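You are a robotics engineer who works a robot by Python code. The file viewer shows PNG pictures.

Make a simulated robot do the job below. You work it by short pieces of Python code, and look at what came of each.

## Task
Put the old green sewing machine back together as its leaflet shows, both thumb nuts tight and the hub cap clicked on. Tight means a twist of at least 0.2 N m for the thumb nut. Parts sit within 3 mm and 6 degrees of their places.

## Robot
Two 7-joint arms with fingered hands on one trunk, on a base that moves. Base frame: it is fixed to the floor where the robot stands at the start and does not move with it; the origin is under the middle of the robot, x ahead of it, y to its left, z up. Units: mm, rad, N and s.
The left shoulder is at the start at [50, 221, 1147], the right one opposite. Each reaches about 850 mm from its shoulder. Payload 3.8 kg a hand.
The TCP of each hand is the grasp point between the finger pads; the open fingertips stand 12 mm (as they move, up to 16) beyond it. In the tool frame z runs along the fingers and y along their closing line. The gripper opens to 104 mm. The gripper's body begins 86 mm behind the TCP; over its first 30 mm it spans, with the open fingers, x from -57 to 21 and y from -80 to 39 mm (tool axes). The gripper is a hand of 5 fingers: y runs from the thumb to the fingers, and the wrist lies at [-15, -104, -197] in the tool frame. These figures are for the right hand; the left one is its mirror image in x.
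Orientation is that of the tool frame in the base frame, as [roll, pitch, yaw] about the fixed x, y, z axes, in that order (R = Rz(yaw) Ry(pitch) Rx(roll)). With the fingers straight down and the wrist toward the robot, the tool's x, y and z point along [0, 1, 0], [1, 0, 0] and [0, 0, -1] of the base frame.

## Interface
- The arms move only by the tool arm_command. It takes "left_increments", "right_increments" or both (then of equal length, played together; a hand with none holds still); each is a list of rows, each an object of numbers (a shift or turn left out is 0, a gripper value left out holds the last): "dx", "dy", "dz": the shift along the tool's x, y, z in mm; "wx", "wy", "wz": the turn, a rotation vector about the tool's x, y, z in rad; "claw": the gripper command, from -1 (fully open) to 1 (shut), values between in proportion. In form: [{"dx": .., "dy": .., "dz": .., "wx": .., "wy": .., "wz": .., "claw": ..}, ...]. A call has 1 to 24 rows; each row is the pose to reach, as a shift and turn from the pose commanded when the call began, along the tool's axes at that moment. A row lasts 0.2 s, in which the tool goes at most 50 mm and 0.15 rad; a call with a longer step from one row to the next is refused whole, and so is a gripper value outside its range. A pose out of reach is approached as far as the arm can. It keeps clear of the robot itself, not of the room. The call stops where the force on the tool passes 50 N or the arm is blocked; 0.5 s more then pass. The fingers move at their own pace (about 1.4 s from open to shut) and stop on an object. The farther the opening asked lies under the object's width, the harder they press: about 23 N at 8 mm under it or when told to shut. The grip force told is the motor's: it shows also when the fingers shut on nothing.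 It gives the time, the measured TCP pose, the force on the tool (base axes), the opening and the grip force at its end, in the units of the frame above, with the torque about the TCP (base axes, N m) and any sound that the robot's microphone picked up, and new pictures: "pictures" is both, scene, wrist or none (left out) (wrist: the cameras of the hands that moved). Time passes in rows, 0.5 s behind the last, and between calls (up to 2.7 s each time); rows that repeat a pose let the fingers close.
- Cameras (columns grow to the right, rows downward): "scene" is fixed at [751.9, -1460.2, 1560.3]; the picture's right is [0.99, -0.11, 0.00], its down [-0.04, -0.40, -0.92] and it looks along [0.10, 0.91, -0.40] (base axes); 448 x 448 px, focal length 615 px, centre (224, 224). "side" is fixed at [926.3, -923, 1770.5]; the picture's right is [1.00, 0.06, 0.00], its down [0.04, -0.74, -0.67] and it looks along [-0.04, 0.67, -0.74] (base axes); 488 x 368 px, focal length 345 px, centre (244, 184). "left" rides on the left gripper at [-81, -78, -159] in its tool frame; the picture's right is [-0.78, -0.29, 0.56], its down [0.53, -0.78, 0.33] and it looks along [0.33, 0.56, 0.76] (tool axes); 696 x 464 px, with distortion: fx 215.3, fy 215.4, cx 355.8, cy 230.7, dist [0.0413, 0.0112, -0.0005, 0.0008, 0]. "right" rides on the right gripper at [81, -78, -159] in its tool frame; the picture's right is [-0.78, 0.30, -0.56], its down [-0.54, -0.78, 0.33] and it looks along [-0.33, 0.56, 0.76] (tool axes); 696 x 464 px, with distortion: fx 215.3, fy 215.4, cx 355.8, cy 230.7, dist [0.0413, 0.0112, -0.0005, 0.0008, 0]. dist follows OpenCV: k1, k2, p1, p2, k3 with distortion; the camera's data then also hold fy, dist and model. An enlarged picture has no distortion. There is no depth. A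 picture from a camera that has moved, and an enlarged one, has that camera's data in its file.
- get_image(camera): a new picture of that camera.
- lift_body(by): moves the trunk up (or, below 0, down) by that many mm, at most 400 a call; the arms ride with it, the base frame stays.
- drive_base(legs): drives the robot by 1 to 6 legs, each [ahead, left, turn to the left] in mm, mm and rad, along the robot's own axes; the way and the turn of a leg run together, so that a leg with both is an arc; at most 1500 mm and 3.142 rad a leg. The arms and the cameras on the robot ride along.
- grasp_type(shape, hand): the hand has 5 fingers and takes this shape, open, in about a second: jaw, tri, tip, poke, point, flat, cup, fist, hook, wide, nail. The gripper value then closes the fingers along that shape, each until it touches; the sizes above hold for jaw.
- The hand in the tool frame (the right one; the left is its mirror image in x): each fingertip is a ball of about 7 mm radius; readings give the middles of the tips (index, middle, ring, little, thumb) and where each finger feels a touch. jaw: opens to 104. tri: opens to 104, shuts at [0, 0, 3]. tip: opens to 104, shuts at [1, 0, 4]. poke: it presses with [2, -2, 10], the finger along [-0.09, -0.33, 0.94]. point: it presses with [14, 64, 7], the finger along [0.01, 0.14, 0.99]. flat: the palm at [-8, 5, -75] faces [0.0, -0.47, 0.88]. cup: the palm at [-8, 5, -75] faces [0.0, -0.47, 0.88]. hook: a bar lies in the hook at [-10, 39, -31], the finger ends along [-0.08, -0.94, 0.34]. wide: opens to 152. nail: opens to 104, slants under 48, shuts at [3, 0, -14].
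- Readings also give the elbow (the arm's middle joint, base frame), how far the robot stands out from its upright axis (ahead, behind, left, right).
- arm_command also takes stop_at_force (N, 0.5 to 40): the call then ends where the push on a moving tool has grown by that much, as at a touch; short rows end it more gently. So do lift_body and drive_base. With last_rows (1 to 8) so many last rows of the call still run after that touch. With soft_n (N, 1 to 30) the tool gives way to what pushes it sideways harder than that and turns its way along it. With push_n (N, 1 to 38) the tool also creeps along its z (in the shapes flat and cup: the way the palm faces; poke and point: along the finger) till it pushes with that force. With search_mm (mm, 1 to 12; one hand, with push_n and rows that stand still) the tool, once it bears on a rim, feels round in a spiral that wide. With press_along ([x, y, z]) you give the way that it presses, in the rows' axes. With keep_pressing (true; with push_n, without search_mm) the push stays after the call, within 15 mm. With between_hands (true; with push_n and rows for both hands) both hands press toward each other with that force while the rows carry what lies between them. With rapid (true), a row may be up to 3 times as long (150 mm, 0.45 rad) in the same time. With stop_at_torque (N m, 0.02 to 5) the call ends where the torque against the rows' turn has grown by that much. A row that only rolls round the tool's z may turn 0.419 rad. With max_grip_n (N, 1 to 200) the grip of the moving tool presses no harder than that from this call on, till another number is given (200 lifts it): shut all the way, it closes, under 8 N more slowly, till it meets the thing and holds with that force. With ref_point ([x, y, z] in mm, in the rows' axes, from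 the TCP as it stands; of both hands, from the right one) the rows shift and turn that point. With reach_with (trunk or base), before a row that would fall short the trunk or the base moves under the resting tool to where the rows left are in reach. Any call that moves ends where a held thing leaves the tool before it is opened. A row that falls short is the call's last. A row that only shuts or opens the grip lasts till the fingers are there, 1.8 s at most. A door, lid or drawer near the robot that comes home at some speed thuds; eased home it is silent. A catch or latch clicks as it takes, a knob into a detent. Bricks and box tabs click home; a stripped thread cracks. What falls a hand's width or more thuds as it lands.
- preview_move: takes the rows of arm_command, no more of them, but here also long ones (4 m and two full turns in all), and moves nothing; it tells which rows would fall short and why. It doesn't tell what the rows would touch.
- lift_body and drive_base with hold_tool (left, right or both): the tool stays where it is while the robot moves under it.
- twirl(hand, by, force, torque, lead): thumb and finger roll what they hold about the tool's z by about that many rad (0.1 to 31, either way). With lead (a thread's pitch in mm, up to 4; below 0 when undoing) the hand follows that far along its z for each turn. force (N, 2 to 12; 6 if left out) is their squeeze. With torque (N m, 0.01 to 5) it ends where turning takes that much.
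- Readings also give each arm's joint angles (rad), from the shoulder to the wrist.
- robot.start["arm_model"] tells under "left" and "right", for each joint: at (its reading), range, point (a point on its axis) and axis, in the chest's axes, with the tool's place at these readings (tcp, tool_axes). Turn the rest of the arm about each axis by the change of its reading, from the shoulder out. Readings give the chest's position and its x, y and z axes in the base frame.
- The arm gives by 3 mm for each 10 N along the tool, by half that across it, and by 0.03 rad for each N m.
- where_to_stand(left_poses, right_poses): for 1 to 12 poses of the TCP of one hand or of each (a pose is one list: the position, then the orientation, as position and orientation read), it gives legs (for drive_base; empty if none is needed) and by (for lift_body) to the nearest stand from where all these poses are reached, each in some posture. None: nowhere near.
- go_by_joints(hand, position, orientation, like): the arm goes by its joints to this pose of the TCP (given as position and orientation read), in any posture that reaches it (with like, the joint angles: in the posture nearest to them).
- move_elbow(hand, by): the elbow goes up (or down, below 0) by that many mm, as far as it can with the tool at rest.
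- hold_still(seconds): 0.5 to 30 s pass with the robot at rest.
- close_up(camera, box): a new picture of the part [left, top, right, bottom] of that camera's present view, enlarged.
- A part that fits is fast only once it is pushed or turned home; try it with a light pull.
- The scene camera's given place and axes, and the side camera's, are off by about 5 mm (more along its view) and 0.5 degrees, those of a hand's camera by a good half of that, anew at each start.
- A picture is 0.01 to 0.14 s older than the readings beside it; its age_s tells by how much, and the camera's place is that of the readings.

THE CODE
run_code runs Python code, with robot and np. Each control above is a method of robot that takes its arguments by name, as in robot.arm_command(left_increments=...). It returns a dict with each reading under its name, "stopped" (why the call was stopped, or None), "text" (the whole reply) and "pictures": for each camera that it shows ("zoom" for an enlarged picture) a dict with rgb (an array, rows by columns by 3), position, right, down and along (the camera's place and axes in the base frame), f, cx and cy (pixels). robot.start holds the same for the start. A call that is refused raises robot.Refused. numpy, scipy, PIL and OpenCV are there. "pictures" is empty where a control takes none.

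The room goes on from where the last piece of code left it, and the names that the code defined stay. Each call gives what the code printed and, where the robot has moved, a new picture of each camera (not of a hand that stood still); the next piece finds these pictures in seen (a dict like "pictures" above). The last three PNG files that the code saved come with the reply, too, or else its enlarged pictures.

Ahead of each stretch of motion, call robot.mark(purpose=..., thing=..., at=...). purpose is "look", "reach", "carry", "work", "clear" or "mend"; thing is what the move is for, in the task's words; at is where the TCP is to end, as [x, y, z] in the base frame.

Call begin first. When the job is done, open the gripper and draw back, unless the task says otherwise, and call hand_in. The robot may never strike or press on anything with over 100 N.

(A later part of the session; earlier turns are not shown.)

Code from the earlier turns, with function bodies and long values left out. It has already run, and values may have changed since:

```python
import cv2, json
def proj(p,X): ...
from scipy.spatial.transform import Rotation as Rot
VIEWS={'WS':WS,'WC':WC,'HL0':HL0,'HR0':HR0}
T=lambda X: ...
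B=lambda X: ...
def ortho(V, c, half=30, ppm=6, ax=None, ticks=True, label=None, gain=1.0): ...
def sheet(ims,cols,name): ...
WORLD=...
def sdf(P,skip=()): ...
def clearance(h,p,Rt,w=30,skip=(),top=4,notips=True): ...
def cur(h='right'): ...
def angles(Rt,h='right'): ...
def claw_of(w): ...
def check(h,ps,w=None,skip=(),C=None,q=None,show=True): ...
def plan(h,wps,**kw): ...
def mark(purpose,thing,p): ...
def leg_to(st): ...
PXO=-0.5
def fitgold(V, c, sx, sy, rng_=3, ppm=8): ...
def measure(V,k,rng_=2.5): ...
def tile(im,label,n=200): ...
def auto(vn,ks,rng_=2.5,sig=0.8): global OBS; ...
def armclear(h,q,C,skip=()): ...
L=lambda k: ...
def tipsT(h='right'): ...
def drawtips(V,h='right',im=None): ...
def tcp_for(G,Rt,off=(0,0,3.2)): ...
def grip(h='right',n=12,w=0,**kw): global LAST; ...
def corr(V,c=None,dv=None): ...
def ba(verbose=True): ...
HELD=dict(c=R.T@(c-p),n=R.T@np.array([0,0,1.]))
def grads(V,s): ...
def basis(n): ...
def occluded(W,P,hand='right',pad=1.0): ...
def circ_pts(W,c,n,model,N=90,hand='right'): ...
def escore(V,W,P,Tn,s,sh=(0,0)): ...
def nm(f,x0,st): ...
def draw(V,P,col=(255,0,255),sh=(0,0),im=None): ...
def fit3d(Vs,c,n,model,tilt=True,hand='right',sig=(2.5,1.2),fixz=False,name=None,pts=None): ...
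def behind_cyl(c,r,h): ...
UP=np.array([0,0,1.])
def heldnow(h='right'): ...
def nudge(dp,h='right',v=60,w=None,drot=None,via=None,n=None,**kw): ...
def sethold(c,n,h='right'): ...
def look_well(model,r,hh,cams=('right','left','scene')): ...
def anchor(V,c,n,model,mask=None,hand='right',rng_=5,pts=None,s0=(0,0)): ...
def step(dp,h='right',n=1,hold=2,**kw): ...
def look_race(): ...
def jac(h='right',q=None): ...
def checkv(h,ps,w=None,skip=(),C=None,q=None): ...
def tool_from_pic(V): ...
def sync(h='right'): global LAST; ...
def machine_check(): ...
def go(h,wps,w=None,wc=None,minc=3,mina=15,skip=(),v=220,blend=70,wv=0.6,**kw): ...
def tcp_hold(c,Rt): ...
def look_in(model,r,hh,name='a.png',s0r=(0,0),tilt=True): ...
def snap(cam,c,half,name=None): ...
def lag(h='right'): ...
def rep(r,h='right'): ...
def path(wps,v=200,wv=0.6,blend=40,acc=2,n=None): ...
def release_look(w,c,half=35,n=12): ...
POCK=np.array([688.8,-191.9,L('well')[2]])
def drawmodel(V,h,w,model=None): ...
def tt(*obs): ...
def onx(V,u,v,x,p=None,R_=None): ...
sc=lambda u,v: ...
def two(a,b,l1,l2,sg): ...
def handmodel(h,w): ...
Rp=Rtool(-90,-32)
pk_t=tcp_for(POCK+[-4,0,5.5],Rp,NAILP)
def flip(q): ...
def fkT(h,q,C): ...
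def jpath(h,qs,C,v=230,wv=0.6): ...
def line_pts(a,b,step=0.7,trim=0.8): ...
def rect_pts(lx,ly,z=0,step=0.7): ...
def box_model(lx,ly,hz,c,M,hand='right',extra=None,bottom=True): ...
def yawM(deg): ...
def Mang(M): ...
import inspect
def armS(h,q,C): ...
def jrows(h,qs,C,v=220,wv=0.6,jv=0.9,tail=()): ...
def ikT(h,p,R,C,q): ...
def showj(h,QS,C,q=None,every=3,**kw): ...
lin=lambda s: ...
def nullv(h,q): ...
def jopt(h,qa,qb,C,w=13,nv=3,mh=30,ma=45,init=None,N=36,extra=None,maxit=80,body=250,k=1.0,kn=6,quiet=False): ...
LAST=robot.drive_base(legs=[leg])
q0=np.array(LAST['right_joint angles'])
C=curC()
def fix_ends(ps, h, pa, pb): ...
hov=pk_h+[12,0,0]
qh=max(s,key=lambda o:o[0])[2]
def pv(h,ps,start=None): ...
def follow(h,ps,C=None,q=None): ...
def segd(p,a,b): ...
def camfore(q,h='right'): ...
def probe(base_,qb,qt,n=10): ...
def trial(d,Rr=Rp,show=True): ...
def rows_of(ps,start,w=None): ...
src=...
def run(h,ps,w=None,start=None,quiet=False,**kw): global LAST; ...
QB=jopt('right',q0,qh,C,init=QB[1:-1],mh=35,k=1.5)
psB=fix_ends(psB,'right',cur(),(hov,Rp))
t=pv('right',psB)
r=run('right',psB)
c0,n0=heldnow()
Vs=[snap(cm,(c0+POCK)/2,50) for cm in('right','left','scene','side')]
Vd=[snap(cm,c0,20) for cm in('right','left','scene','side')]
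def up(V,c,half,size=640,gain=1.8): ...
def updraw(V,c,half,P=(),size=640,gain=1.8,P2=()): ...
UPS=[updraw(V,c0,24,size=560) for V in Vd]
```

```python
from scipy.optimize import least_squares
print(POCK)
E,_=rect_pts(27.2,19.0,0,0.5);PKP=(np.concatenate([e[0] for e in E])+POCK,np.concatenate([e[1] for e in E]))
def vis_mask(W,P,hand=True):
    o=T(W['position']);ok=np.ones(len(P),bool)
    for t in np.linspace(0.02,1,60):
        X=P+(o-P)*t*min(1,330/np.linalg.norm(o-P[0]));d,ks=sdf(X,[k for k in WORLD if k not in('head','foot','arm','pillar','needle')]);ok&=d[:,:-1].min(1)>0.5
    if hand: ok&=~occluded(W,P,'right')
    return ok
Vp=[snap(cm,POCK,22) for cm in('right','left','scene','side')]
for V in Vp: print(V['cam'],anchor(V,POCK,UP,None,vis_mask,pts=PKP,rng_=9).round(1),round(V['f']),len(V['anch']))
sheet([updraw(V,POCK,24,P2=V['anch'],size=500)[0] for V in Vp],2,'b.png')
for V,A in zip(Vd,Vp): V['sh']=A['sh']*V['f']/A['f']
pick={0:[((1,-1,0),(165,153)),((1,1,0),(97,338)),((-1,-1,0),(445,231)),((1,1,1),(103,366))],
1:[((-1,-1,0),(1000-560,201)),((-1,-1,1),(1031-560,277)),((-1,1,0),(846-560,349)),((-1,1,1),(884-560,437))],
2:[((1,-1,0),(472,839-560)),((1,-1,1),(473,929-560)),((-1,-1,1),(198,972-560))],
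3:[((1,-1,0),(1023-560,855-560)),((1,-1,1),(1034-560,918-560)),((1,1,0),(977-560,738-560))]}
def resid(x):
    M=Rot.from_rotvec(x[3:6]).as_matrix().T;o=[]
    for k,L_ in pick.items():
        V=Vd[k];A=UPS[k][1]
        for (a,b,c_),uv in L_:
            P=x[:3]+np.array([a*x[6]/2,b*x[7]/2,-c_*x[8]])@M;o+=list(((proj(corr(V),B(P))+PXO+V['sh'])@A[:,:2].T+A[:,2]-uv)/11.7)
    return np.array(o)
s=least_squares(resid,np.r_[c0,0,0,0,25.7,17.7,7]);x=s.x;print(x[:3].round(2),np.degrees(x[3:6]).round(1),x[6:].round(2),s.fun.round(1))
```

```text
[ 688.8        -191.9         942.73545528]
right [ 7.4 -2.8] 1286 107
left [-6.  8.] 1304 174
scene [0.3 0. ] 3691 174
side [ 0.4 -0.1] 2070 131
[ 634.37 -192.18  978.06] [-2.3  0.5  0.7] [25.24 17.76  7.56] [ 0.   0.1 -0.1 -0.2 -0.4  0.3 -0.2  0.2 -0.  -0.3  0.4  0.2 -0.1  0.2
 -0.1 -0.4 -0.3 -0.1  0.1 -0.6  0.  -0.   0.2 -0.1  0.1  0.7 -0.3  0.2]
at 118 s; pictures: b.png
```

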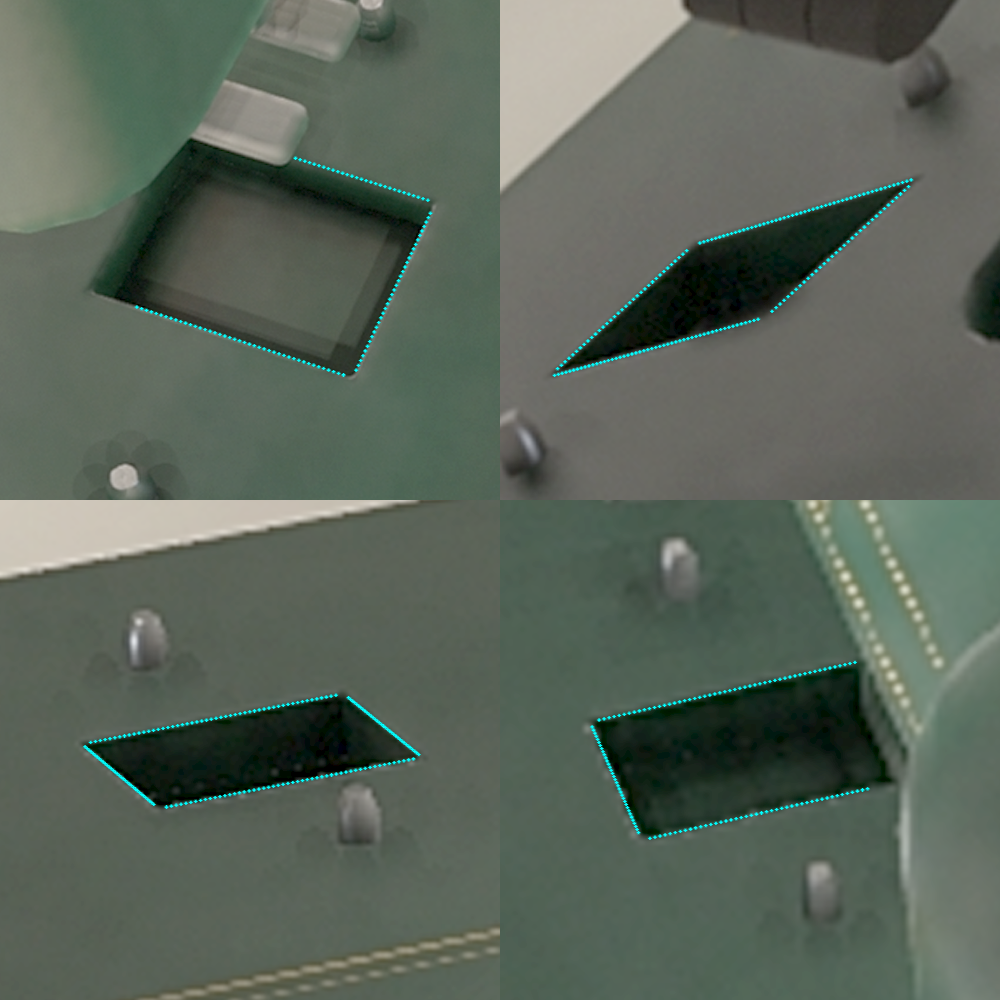

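```python
DOG=(25.4,17.75,7.6)
def setheldM(c,M,h='right'):
    p,R=cur(h);HELD.update(c=R.T@(np.asarray(c)-p),n=R.T@M[2],M=M@R)
def heldM(h='right'):
    p,R=cur(h);return p+R@HELD['c'],HELD['M']@R.T
def pose_for(c,M):
    R=M.T@HELD['M'];return np.asarray(c,float)-R@HELD['c'],R
Md=Rot.from_rotvec(x[3:6]).as_matrix().T;setheldM(x[:3],Md)
Mt=Rot.from_euler('x',np.radians(-1.0)).as_matrix().T
for dz in(5,2,0,-2):
    p,R=pose_for(POCK+[0,0,DOG[2]+dz],Mt);print(dz,p.round(1),angles(R),clearance('right',p,R,14,top=6))
p,R=pose_for(POCK+[0,0,DOG[2]+5],Mt)
ps=plan('right',[(p+[-22,0,3],R),(p,R)],v=60,blend=15);checkv('right',ps,14)
```

```text
5 [ 687.4 -193.3  944.3] (-90.79, -32.5, -1.59) [('thumb/head', 3.9), ('little/bed', 6.6), ('tips/pinR', 7.3), ('tips/pinL', 8.1), ('index/head', 10.4), ('palm/head', 10.4)]
2 [ 687.4 -193.3  941.3] (-90.79, -32.5, -1.59) [('little/bed', 3.6), ('thumb/head', 4.5), ('tips/pinR', 5.1), ('tips/pinL', 5.8), ('index/pinR', 8.4), ('ring/bed', 8.4)]
0 [ 687.4 -193.3  939.3] (-90.79, -32.5, -1.59) [('little/bed', 1.6), ('tips/pinR', 3.8), ('tips/pinL', 4.5), ('thumb/head', 5.2), ('ring/bed', 6.4), ('index/pinR', 7.1)]
-2 [ 687.4 -193.3  937.3] (-90.79, -32.5, -1.59) [('little/bed', -0.4), ('tips/pinR', 2.8), ('tips/pinL', 3.3), ('ring/bed', 4.4), ('index/bed', 5.2), ('index/pinR', 5.8)]
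[ 637. -194.  964.]  ('little/bed', 28.4) (87, 'stud1') j 6 0.16 [ 652. -337. 1298.]
[ 647. -194.  958.]  ('little/bed', 21.3) (81, 'stud1') j 6 0.18 [ 653. -340. 1296.]
[ 657. -193.  952.]  ('little/bed', 15.0) (74, 'head') j 6 0.2 [ 654. -342. 1294.]
[ 667. -193.  948.]  ('little/bed', 10.2) (66, 'head') j 6 0.22 [ 655. -344. 1293.]
[ 679. -193.  945.]  ('little/bed', 7.8) (59, 'head') j 6 0.23 [ 656. -346. 1293.]
[ 685. -193.  945.]  ('thumb/head', 6.6) (54, 'head') j 6 0.24 [ 657. -347. 1293.]
[ 687. -193.  944.]  ('thumb/head', 4.6) (53, 'head') j 6 0.24 [ 657. -348. 1293.]
[ 687. -193.  944.]  ('thumb/head', 3.9) (52, 'head') j 6 0.24 [ 657. -348. 1293.]
at 118 s; pictures: none, as the robot has not moved
```

```python
mark('carry','feed dog',p)
r=run('right',ps,stop_at_force=3);print(r.get('right_touch'))
def dogpts(c,M):
    return box_model(DOG[0],DOG[1],DOG[2],c,M)
def box_mask(c,M,dims):
    def m(W,P):
        ok=vis_mask(W,P);o=T(W['position']);d=(o-P);d/=np.linalg.norm(d,axis=1)[:,None]
        for t in np.arange(0.5,60,0.7):
            X=(P+d*t-c)@M.T;ok&=~((np.abs(X[:,0])<dims[0]/2+.5)&(np.abs(X[:,1])<dims[1]/2+.5)&(X[:,2]<1)&(X[:,2]>-dims[2]-.5))
        return ok
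    return m
c0,M0=heldM();print(c0-POCK,Mang(M0))
Vp=[snap(cm,POCK+[0,0,5],24) for cm in('right','left','scene','side')]
def boxwire(c,M,d): 
    E=rect_pts(d[0],d[1],0,1.5)[0]+rect_pts(d[0],d[1],-d[2],1.5)[0];return np.concatenate([e[0] for e in E])@M+c
sheet([updraw(V,POCK+[0,0,5],28,P=boxwire(c0,M0,DOG),P2=PKP[0][::3],size=560)[0] for V in Vp],2,'a.png')
Vw=[snap(cm,POCK+[-20,0,45],70) for cm in('left','scene')];sheet([draw(V,[]) for V in Vw],2,'b.png')
```

```text
t=121.4 stop=None right p=[ 686.23 -192.08  944.4 ] ang=(-90.71, -32.46, -1.17) F=[-0.6  0.5 -0.7] M=[-0.02 -0.    0.02] open=11.5 grip=8.8 elbow=[ 657. -348. 1290.] q=[1.515, 0.009, -2.176, 1.55, -1.766, 1.773, 0.684]
   tips [3.9, 13.1, -13.3] [2.0, -14.5, -14.9] {'right_touch': [[-0.2, 8.0, -8.1], None, None, None, [1.6, -10.1, -9.8]], "right joints allow a turn about the tool's z of": [2.793, -1.92]}
   lag [-0.7 -1.7  0.5]
[[-0.2, 8.0, -8.1], None, None, None, [1.6, -10.1, -9.8]]
[-1.15956198  1.27037794 12.70109761] {'yaw': 0.08, 'n': array([0.001, 0.025, 1.   ])}
at 121 s; pictures: scene, right, side, a.png, b.png
```

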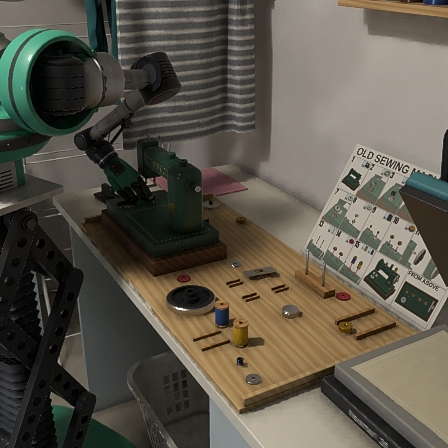

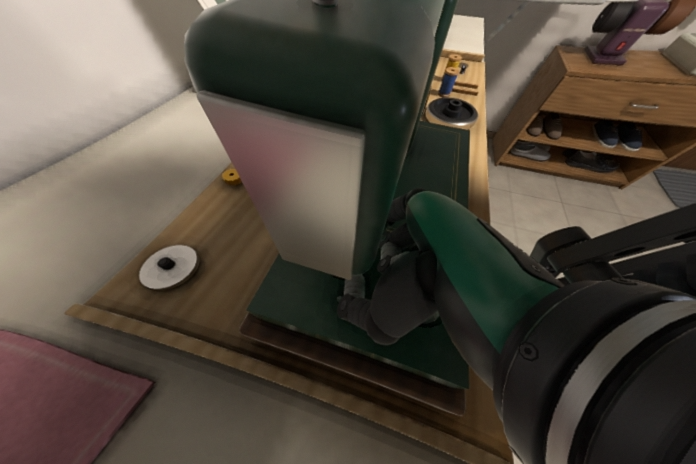

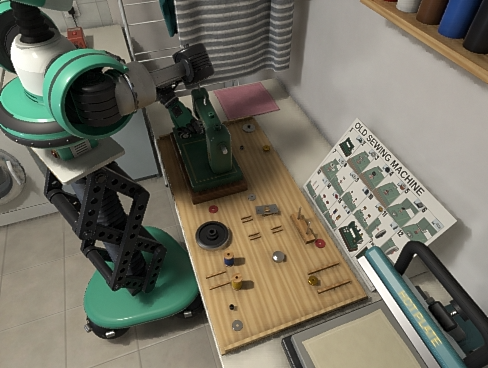

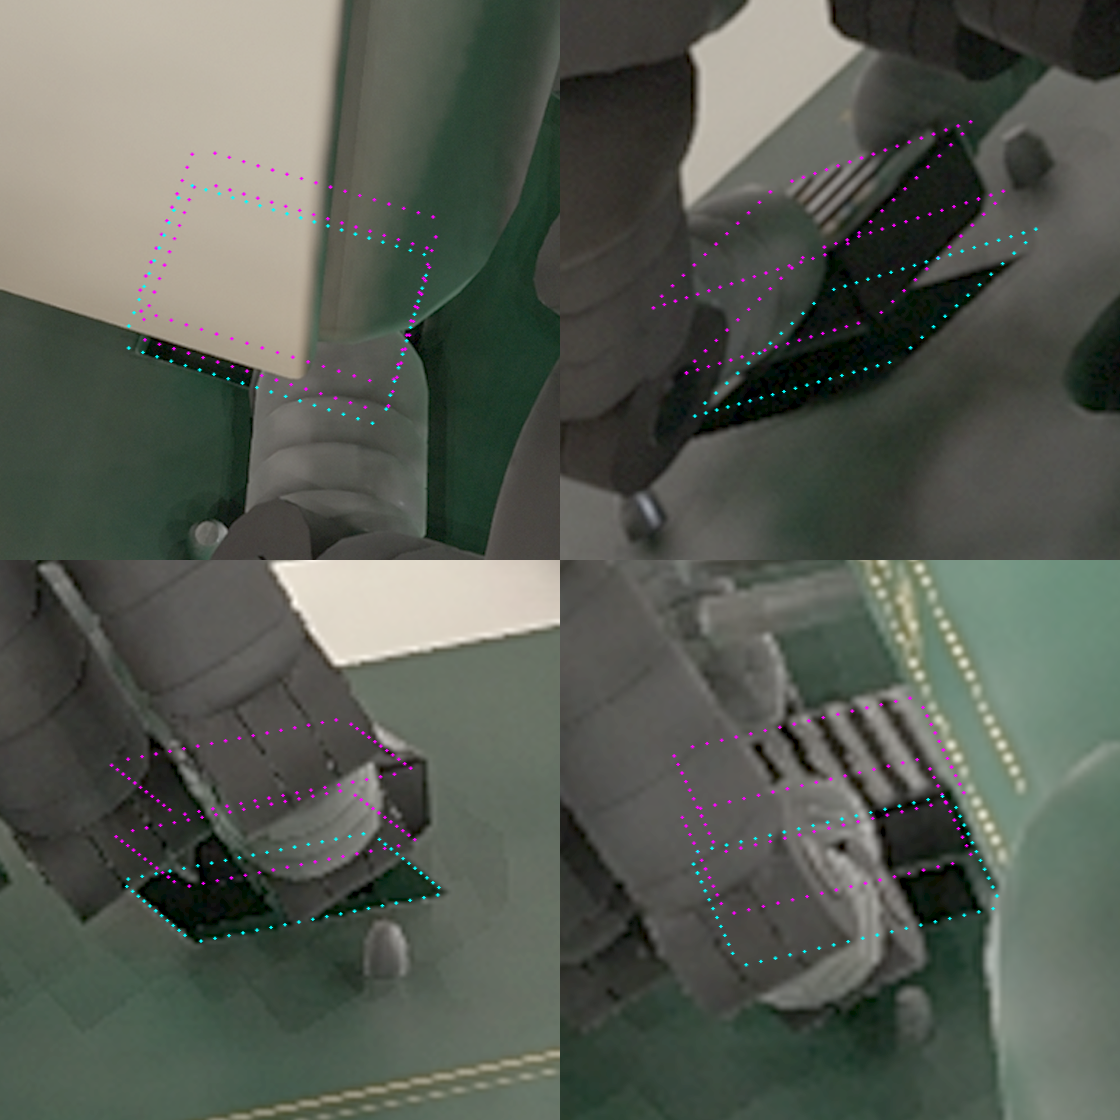

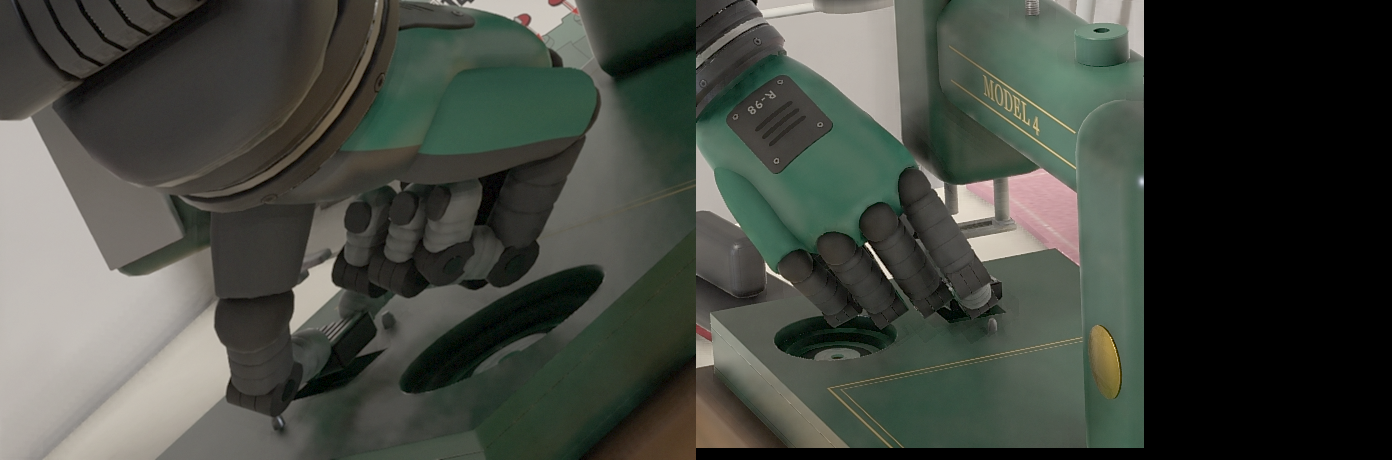

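```python
def pins_pts(W):
    P=[];Tn=[]
    for k in('pinL','pinR'):
        c=PINS[k];o=T(W['position'])-c;e=np.cross(UP,o);e/=np.linalg.norm(e)
        for s in(-1,1):
            a,t=line_pts(c+s*1.9*e,c+s*1.9*e+[0,0,3.6],0.3,0.2);P.append(a);Tn.append(t)
    return np.concatenate(P),np.concatenate(Tn)
PINS={'pinL':np.array([689.3,-165.8,942.7]),'pinR':np.array([689.1,-218.0,942.7])}
Vq=Vp[1:]
for V,s0 in zip(Vq,[(-6,8),(0.3,0),(.4,-.1)]):
    print(V['cam'],anchor(V,POCK,UP,None,box_mask(c0,M0,DOG),pts=PKP,rng_=2,s0=s0).round(1),round(V['f']),len(V['anch']))
c1,M1_,_=fit3d(Vq,c0+[1,-.5,0],M0,None,tilt=False,sig=(1.8,1.1),pts=dogpts(c0,M0));print((c1-POCK).round(2),Mang(M1_))
sheet([updraw(V,POCK+[0,0,5],22,P=boxwire(c1,M1_,DOG),P2=V['anch'][::2],size=600,gain=2.2)[0] for V in Vq],2,'a.png')
```

```text
left [-6.8  8.6] 1308 113
scene [1.1 0.5] 3691 118
side [ 2.  -0.2] 2070 18
[-1.84  1.75 13.27] {'yaw': 8.52, 'n': array([0.001, 0.025, 1.   ])}
at 121 s; pictures: a.png
```

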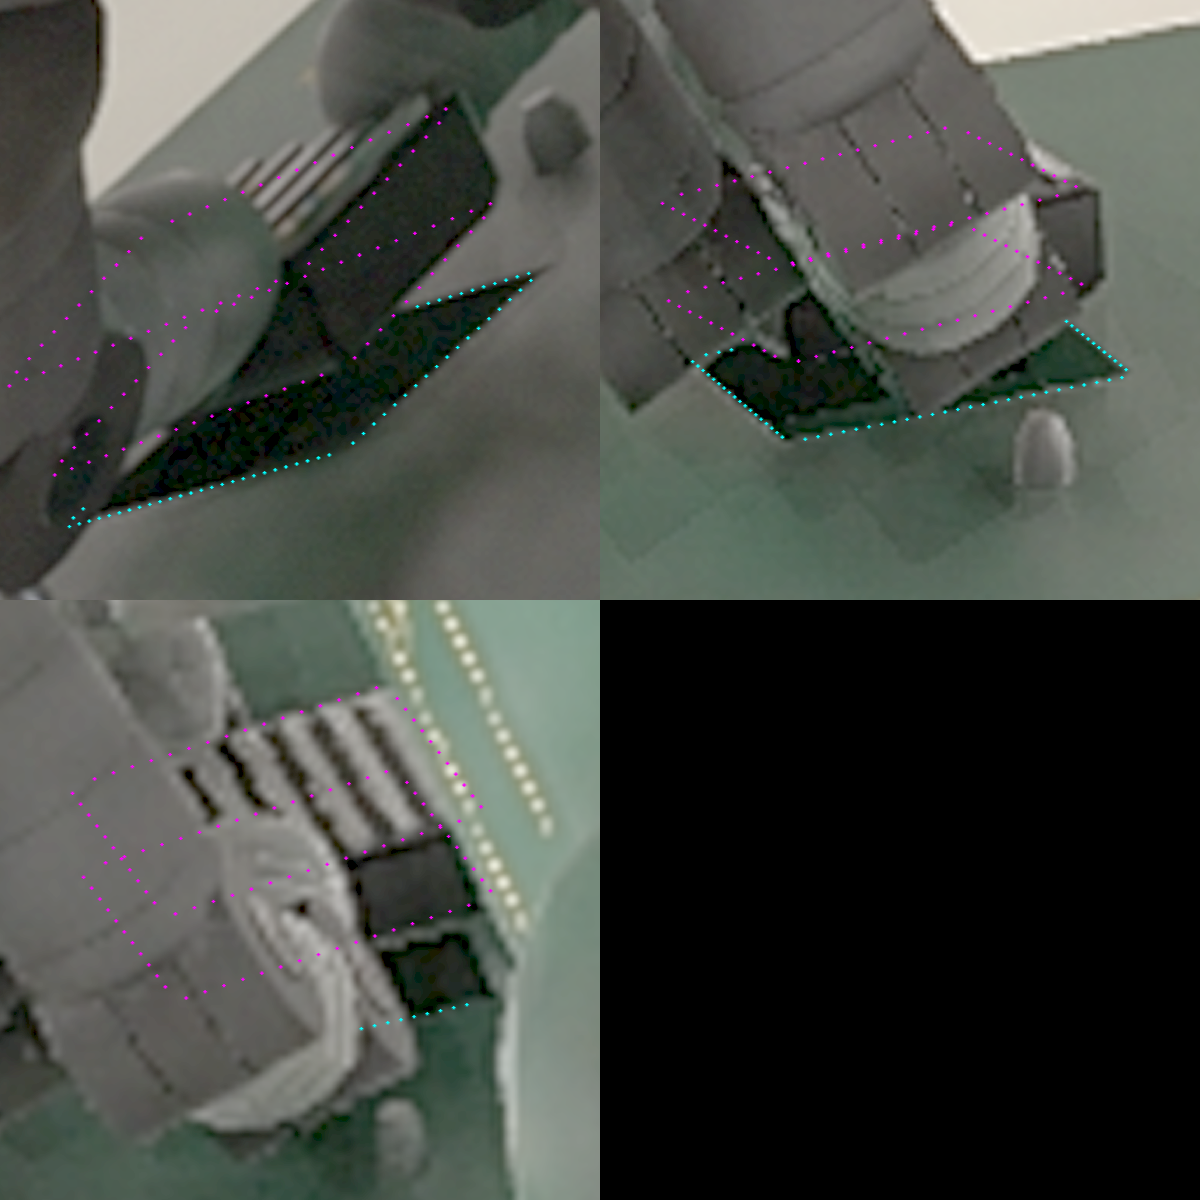

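```python
def manfit(Vs,Ms,obs,c0,M0,sr=1.5,ppm=13.6,sp=5.):
    # obs: (view, part point or (point a, point b) for an edge, uv in the enlarged tile)
    def pr(k,P): return (proj(corr(Vs[k]),B(P))+PXO+Vs[k].get('sh',(0,0)))@Ms[k][:,:2].T+Ms[k][:,2]
    def f(x):
        M=M0@Rot.from_rotvec(x[3:]).as_matrix().T;o=[]
        for k,Q,uv in obs:
            Q=np.array(Q,float);U=pr(k,c0+x[:3]+Q@M)
            if Q.ndim==1: o+=list((U-uv)/ppm)
            else: d=U[1]-U[0];d/=np.linalg.norm(d);o.append(((uv-U[0])@[-d[1],d[0]])/ppm)
        return np.r_[np.array(o)/.3,np.degrees(x[3:])/sr,x[:3]/sp]
    s=least_squares(f,np.zeros(6));x=s.x;cov=np.linalg.inv(s.jac.T@s.jac)
    print('res',(s.fun[:-6]*.3).round(1),'sd',np.sqrt(np.diag(cov))[:3].round(2))
    return c0+x[:3],M0@Rot.from_rotvec(x[3:]).as_matrix().T
D=lambda a,b,c_:np.array([a*DOG[0]/2,b*DOG[1]/2,-c_*DOG[2]])
for V,s in zip(Vq,[(-6.4,8.3),(.4,.1),(.4,-.1)]): V['sh']=np.array(s)
Ms=[up(V,POCK+[0,0,5],22,600)[1] for V in Vq]
obs=[(0,D(-1,-1,0),(459,90)),(0,D(-1,-1,1),(498,192)),(0,D(-1,1,0),(284,265)),(0,D(-1,1,1),(345,362)),
(1,D(1,-1,0),(499,188)),(1,D(1,-1,1),(503,279)),(1,D(-1,-1,1),(190,350)),
(2,(D(-1,-1,0),D(1,-1,0)),(400,246)),(2,(D(-1,-1,1),D(1,-1,1)),(420,326)),(2,(D(-1,1,0),D(1,1,0)),(320,108))]
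c1,M1_=manfit(Vq,Ms,obs,c0,M0);print((c1-POCK).round(2),Mang(M1_))
sheet([updraw(V,POCK+[0,0,5],22,P=boxwire(c1,M1_,DOG),P2=PKP[0][::3],size=600,gain=2.2)[0] for V in Vq],2,'a.png')
```

```text
res [-0.1  0.1  0.2 -0.4  0.2  0.1 -0.9 -0.2 -0.3 -0.3 -0.1  0.2  0.   0.4
  0.  -0.1 -0.3] sd [0.14 0.2  0.14]
[-0.86  0.38 13.94] {'yaw': 4.13, 'n': array([-0.013,  0.032,  0.999])}
at 121 s; pictures: a.png
```

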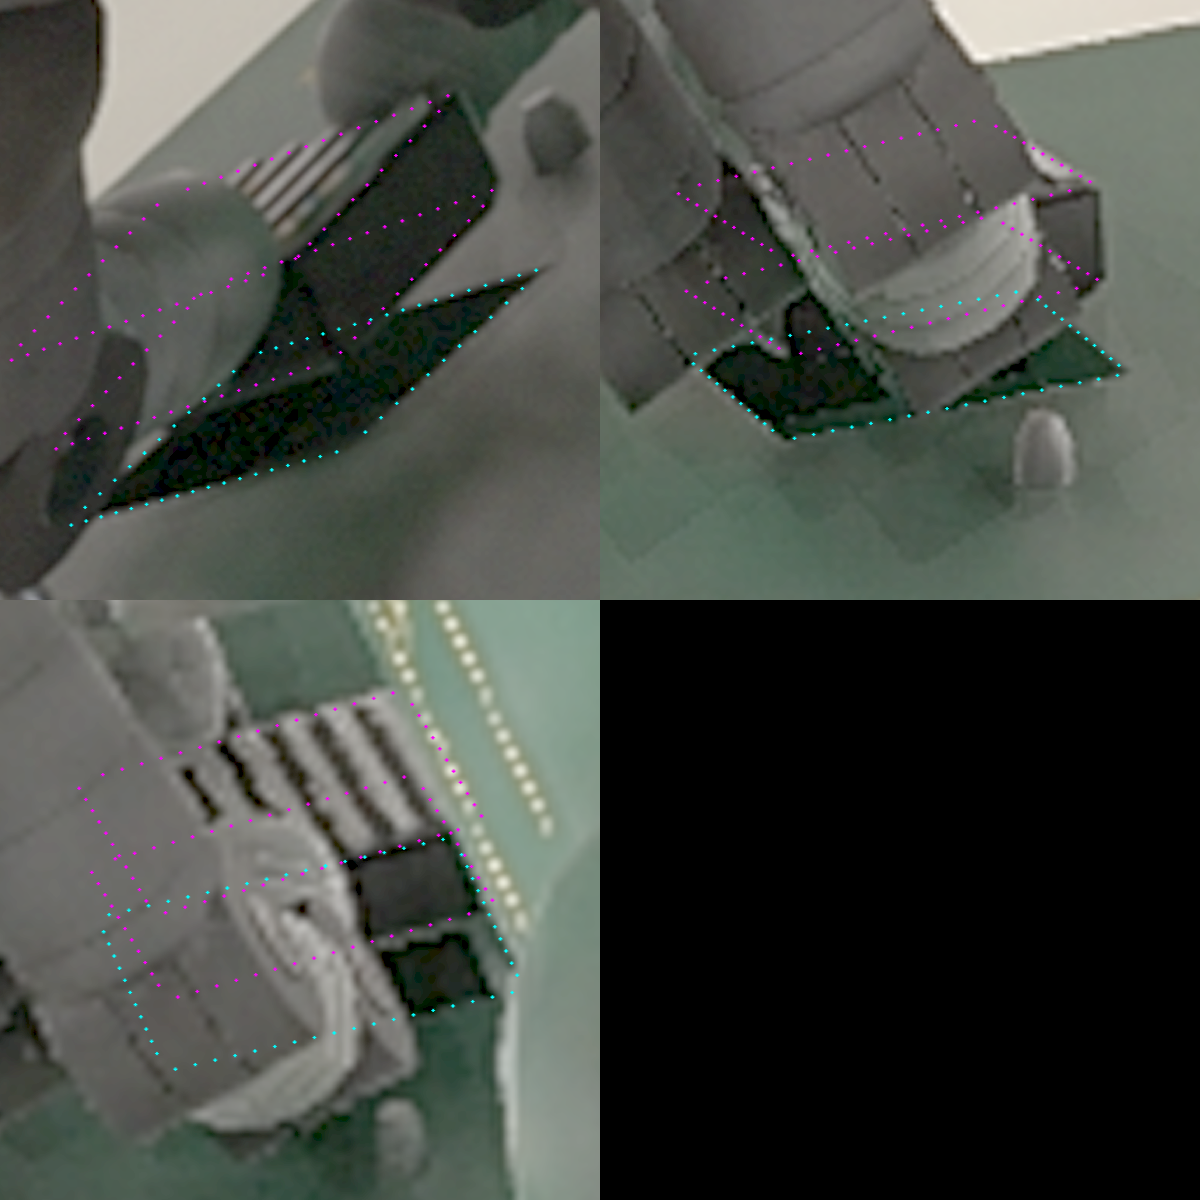

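```python
def ortho_sh(V,c,half,ppm,gain=2.0,ax=None):
    V2=dict(V);sh=V.get('sh',(0,0));V2['cx']=V['cx']+sh[0];V2['cy']=V['cy']+sh[1];return ortho(V2,c,half,ppm,ax=ax,ticks=False,gain=gain)
def avgsnap(cm,c,half,n=4):
    S=[snap(cm,c,half) for _ in range(n)];V=S[0]
    if cm in('scene','side'): V['rgb']=np.mean([s['rgb'].astype(float) for s in S],0).round().astype(np.uint8)
    return V
ims=[]
for V in (Vq[2],Vq[0],Vd[3],Vd[0]):
    z=c1[2]+.6 if V in Vq[:0] or any(V is v for v in Vq) else x[2]+.6
    cc=np.r_[POCK[:2],z] if any(V is v for v in Vq) else np.r_[x[:2],z]
    im=ortho_sh(V,cc,18,15)
    for t in np.arange(-15,16,5): cv2.line(im,(0,int((18+t)*15)),(540,int((18+t)*15)),(0,255,255),1)
    for t in(-9.5,9.5): cv2.line(im,(int((18+t)*15),0),(int((18+t)*15),540),(0,255,255),1)
    ims.append(im)
sheet(ims,2,'a.png')
```

```text
at 121 s; pictures: a.png
```

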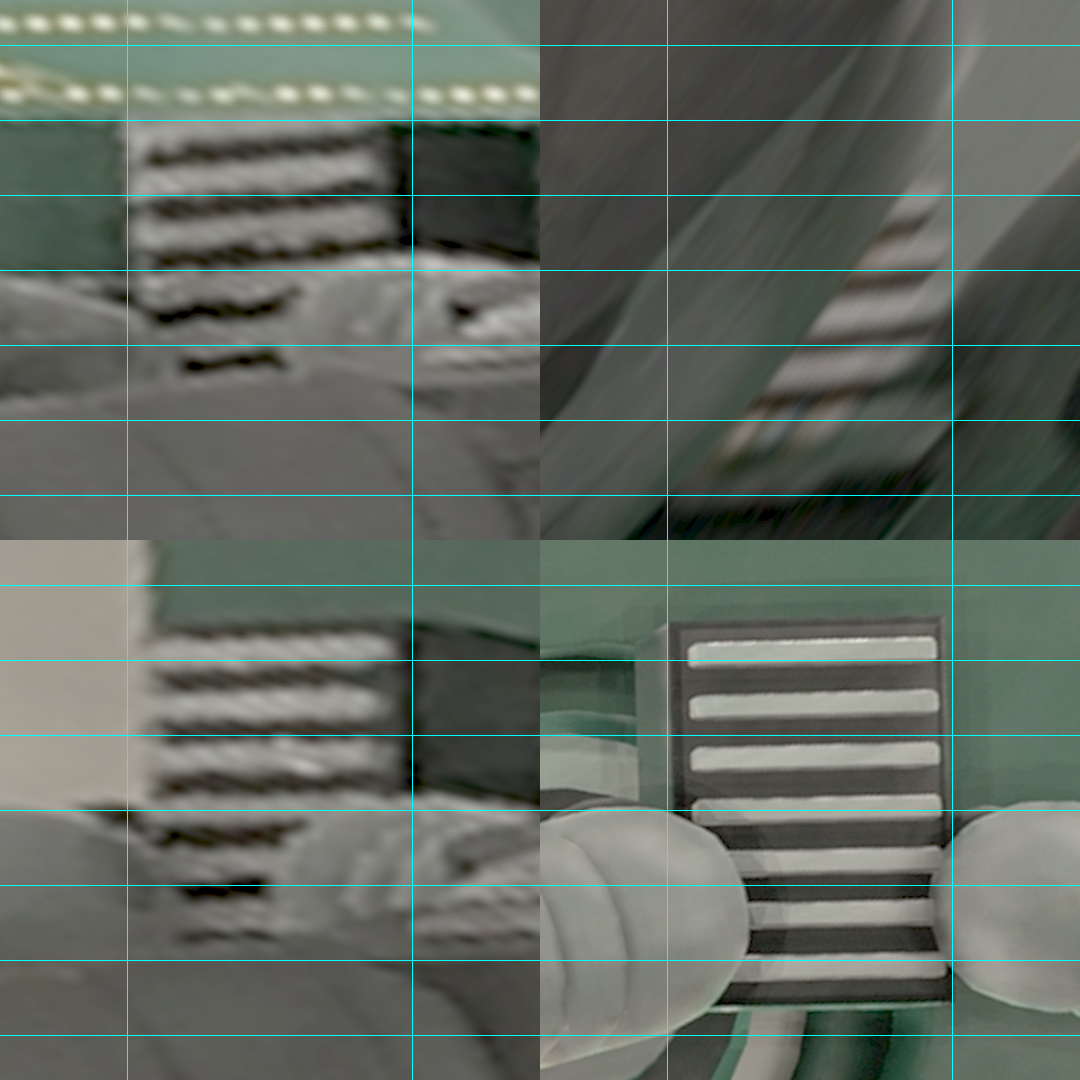

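```python
setheldM(c1,M1_)
Mt=Rot.from_euler('xz',np.radians([-1.2,0.5])).as_matrix().T
p,R=pose_for(POCK+[0,0,DOG[2]+1.6],Mt);print(p.round(1),angles(R),clearance('right',p,R,14,top=5))
ps=plan('right',[(p,R)],n=3);ps+=[ps[-1]]*2
r=run('right',ps,stop_at_force=3);print(r.get('right_touch'))
def looks(c,half=22,cams=('left','scene','side'),shs=[(-6.4,8.3),(.4,.1),(.4,-.1)]):
    Vq=[avgsnap(cm,c,half+2) for cm in cams]
    for V,s in zip(Vq,shs): V['sh']=np.array(s,float)
    return Vq
c0,M0=heldM();print((c0-POCK).round(2),Mang(M0))
Vq=looks(POCK+[0,0,5]);print(anchor(Vq[0],POCK,UP,None,box_mask(c0,M0,DOG),pts=PKP,rng_=2,s0=(-6.4,8.3)))
im=ortho_sh(Vq[2],np.r_[POCK[:2],c0[2]+.6],20,15)
for t in np.arange(-15,16,5): cv2.line(im,(0,int((20+t)*15)),(600,int((20+t)*15)),(0,255,255),1)
for t in(-9.5,9.5): cv2.line(im,(int((20+t)*15),0),(int((20+t)*15),600),(0,255,255),1)
sheet([updraw(V,POCK+[0,0,5],22,P=boxwire(c0,M0,DOG),P2=PKP[0][::3],size=600,gain=2.2)[0] for V in Vq]+[im],2,'a.png')
```

```text
[ 686.9 -192.2  939.7] (-94.36, -31.8, -1.79) [('little/bed', 2.7), ('thumb/head', 3.5), ('tips/pinL', 3.8), ('tips/pinR', 5.7), ('ring/bed', 7.2)]
t=122.6 stop=None right p=[ 687.45 -193.35  939.57] ang=(-94.32, -31.69, -2.03) F=[-0.2  0.1 -0.1] M=[ 0.01 -0.    0.  ] open=11.7 grip=9.1 elbow=[ 659. -346. 1293.] q=[1.496, 0.014, -2.161, 1.511, -1.742, 1.768, 0.702]
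   tips [2.3, 13.7, -13.2] [4.0, -15.3, -14.7] {'right_mean force': [0.24, -0.37, -0.01], 'right_touch': [[-1.3, 7.9, -8.7], None, None, None, [-0.2, -10.9, -9.4]], "right joints allow a turn about the tool's z of": [2.793, -2.094]}
   lag [-1.5 -0.2  0.2]
[[-1.3, 7.9, -8.7], None, None, None, [-0.2, -10.9, -9.4]]
[ 0.54 -1.2   9.1 ] {'yaw': 0.54, 'n': array([0.001, 0.017, 1.   ])}
[-4.62597118  7.6579699 ]
at 123 s; pictures: scene, right, side, a.png
```

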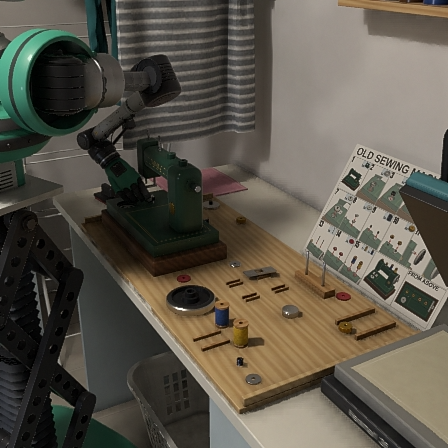

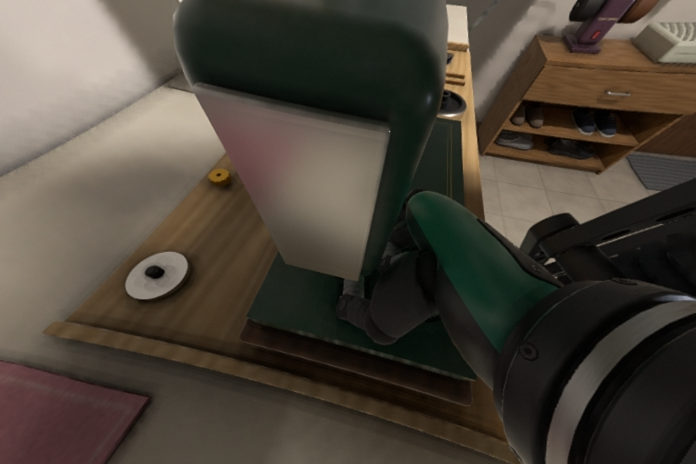

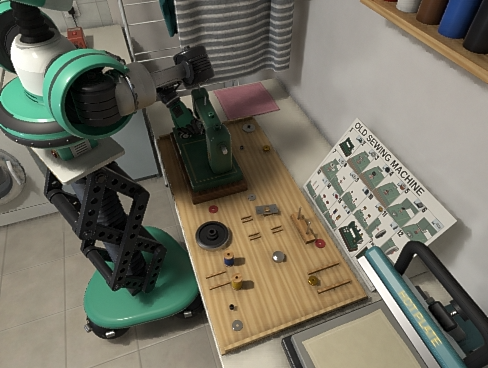

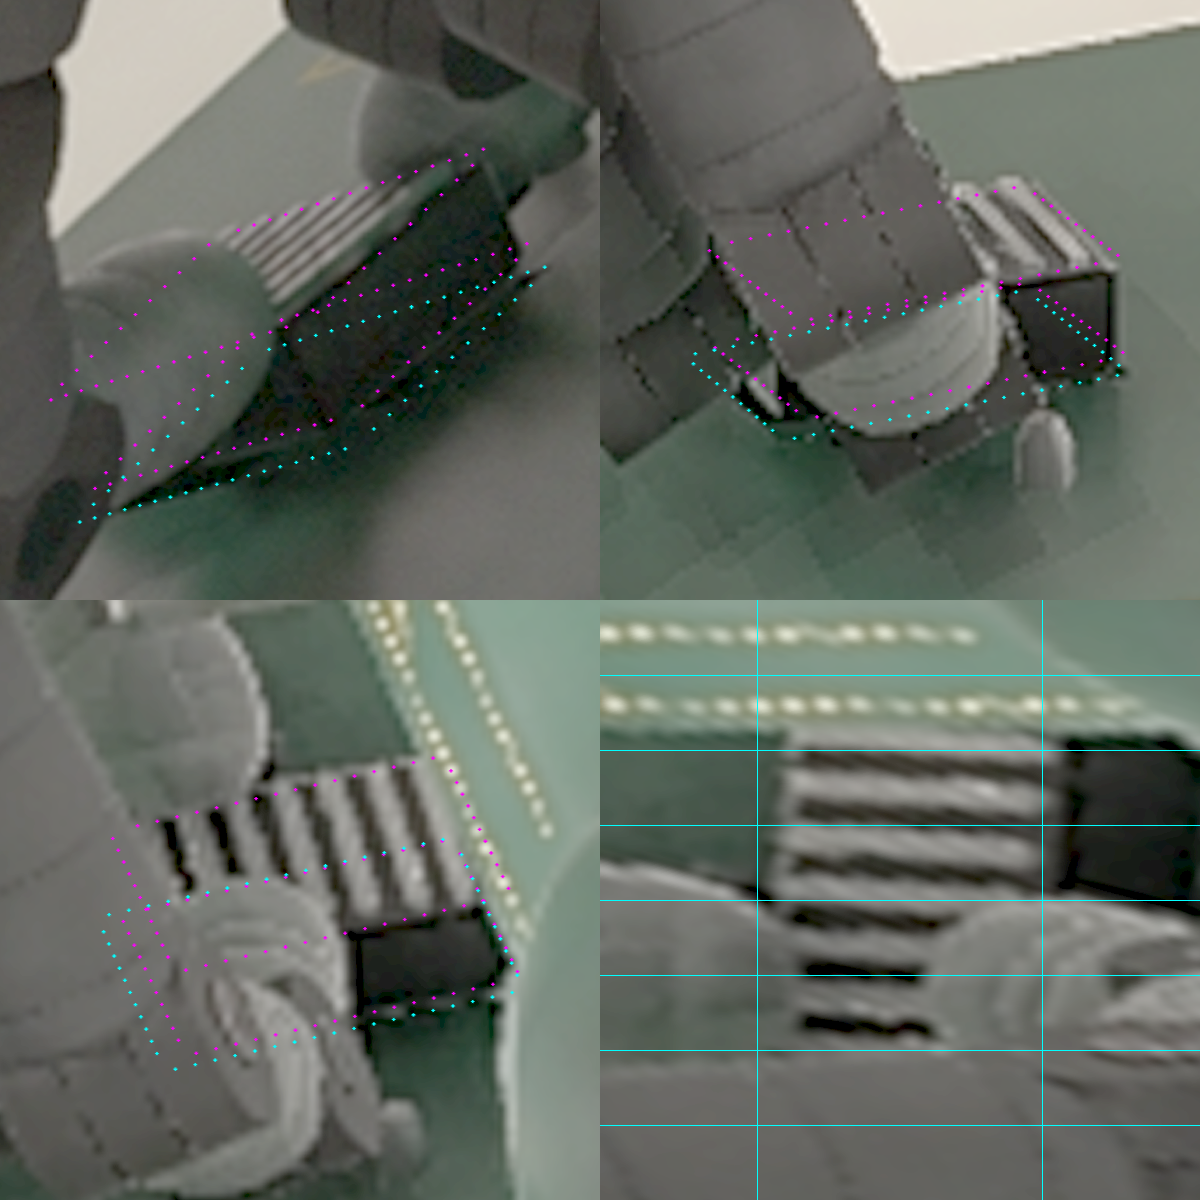

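```python
Vq[0]['sh']=np.array([-5.8,8.0])
Ms=[up(V,POCK+[0,0,5],22,600)[1] for V in Vq]
obs=[(0,D(-1,-1,0),(485,163)),(0,D(-1,-1,1),(521,259)),(0,D(-1,1,0),(281,325)),(0,D(-1,1,1),(335,421)),
(1,D(1,-1,0),(512,270)),(1,D(1,-1,1),(516,367)),(1,D(-1,-1,1),(183,416)),
(2,(D(-1,-1,0),D(1,-1,0)),(420,320)),(2,(D(-1,-1,1),D(1,-1,1)),(430,396)),(2,(D(-1,1,0),D(1,1,0)),(340,172))]
M0b=M0@Rot.from_euler('z',np.radians(-3.5)).as_matrix().T
c1,M1_=manfit(Vq,Ms,obs,c0,M0b);print((c1-POCK).round(2),Mang(M1_))
sheet([updraw(V,POCK+[0,0,5],22,P=boxwire(c1,M1_,DOG),P2=PKP[0][::3],size=600,gain=2.2)[0] for V in Vq],2,'a.png')
```

```text
res [-0.2 -0.2  0.3 -0.1  0.3  0.2 -0.5  0.2 -0.  -0.1 -0.2 -0.1  0.2  0.
  0.1 -0.2 -0.1] sd [0.14 0.21 0.15]
[ 0.18 -0.51  8.99] {'yaw': -2.27, 'n': array([ 0.021, -0.026,  0.999])}
at 123 s; pictures: a.png
```

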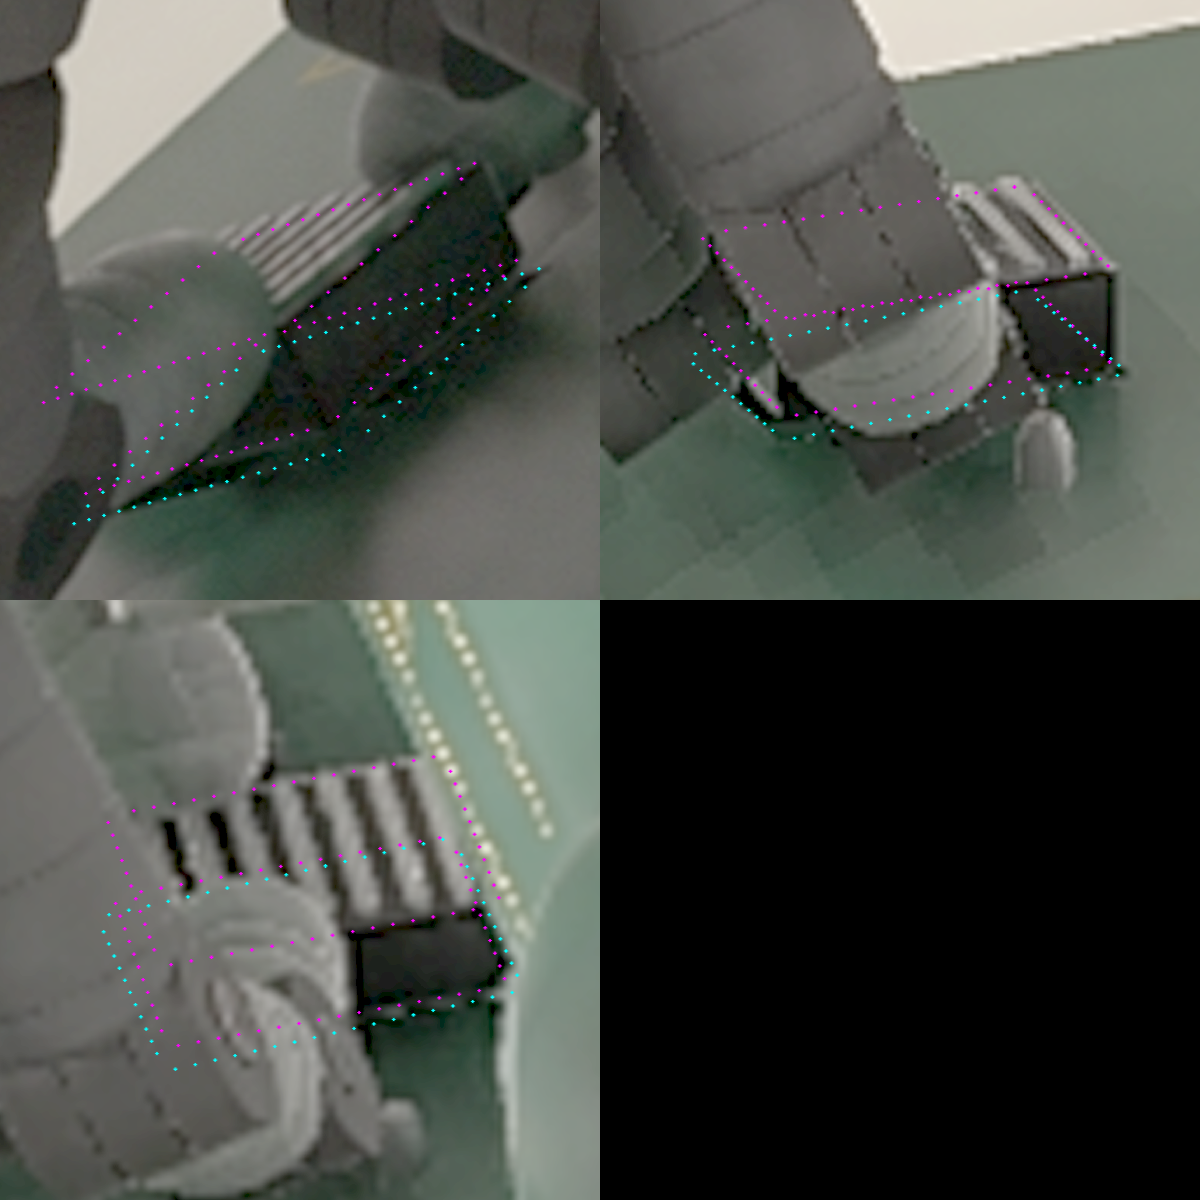

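```python
p,R=cur();Rz=Rot.from_euler('z',np.radians(2.2)).as_matrix();pn=c1+Rz@(p-c1)+[-0.2,0.6,0];Rn=Rz@R
setheldM(c1,M1_)
ps=[(pn+[0,0,z],Rn) for z in(0,-0.6,-1.6,-2.6,-3.6,-3.6)]
r=run('right',ps,stop_at_force=2);print(r.get('right_touch'))
def dogview():
    global Vq,c0,M0
    c0,M0=heldM();print((c0-POCK).round(2),Mang(M0))
    Vq=looks(POCK+[0,0,5],shs=[(-5.8,8.0),(.4,.1),(.4,-.1)])
    im=ortho_sh(Vq[2],np.r_[POCK[:2],c0[2]+.6],20,15)
    for t in np.arange(-15,16,5): cv2.line(im,(0,int((20+t)*15)),(600,int((20+t)*15)),(0,255,255),1)
    for t in(-9.5,9.5): cv2.line(im,(int((20+t)*15),0),(int((20+t)*15),600),(0,255,255),1)
    sheet([updraw(V,POCK+[0,0,5],22,P=boxwire(c0,M0,DOG)[::2],P2=PKP[0][::6],size=600,gain=2.2)[0] for V in Vq]+[im],2,'a.png')
dogview()
```

```text
t=124.5 stop=stopped in row 6 (right hand): the force on the tool changed by as much as was asked; the commanded pose now lies on the row's line, as far along as the tool got right p=[ 687.18 -192.    935.84] ang=(-92.07, -31.59, -1.96) F=[ 0.9 -1.   1.5] M=[-0.01  0.03 -0.01] open=11.7 grip=8.6 elbow=[ 655. -345. 1289.] q=[1.497, 0.012, -2.173, 1.527, -1.763, 1.756, 0.686]
   tips [2.3, 13.7, -13.2] [4.0, -15.3, -14.7] {'right_touch': [[-1.0, 8.7, -7.7], None, None, None, [-0.5, -9.8, -9.0]], "right joints allow a turn about the tool's z of": [2.793, -1.92], 'stopped in row 6 (right hand)': "the force on the tool changed by as much as was asked; the commanded pose now lies on the row's line, as far along as the tool got"}
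   lag [-1.7 -1.3  1.3]
[[-1.0, 8.7, -7.7], None, None, None, [-0.5, -9.8, -9.0]]
[-0.1   0.92  5.25] {'yaw': -0.01, 'n': array([ 0.024, -0.024,  0.999])}
at 124 s; pictures: scene, right, side, a.png
```

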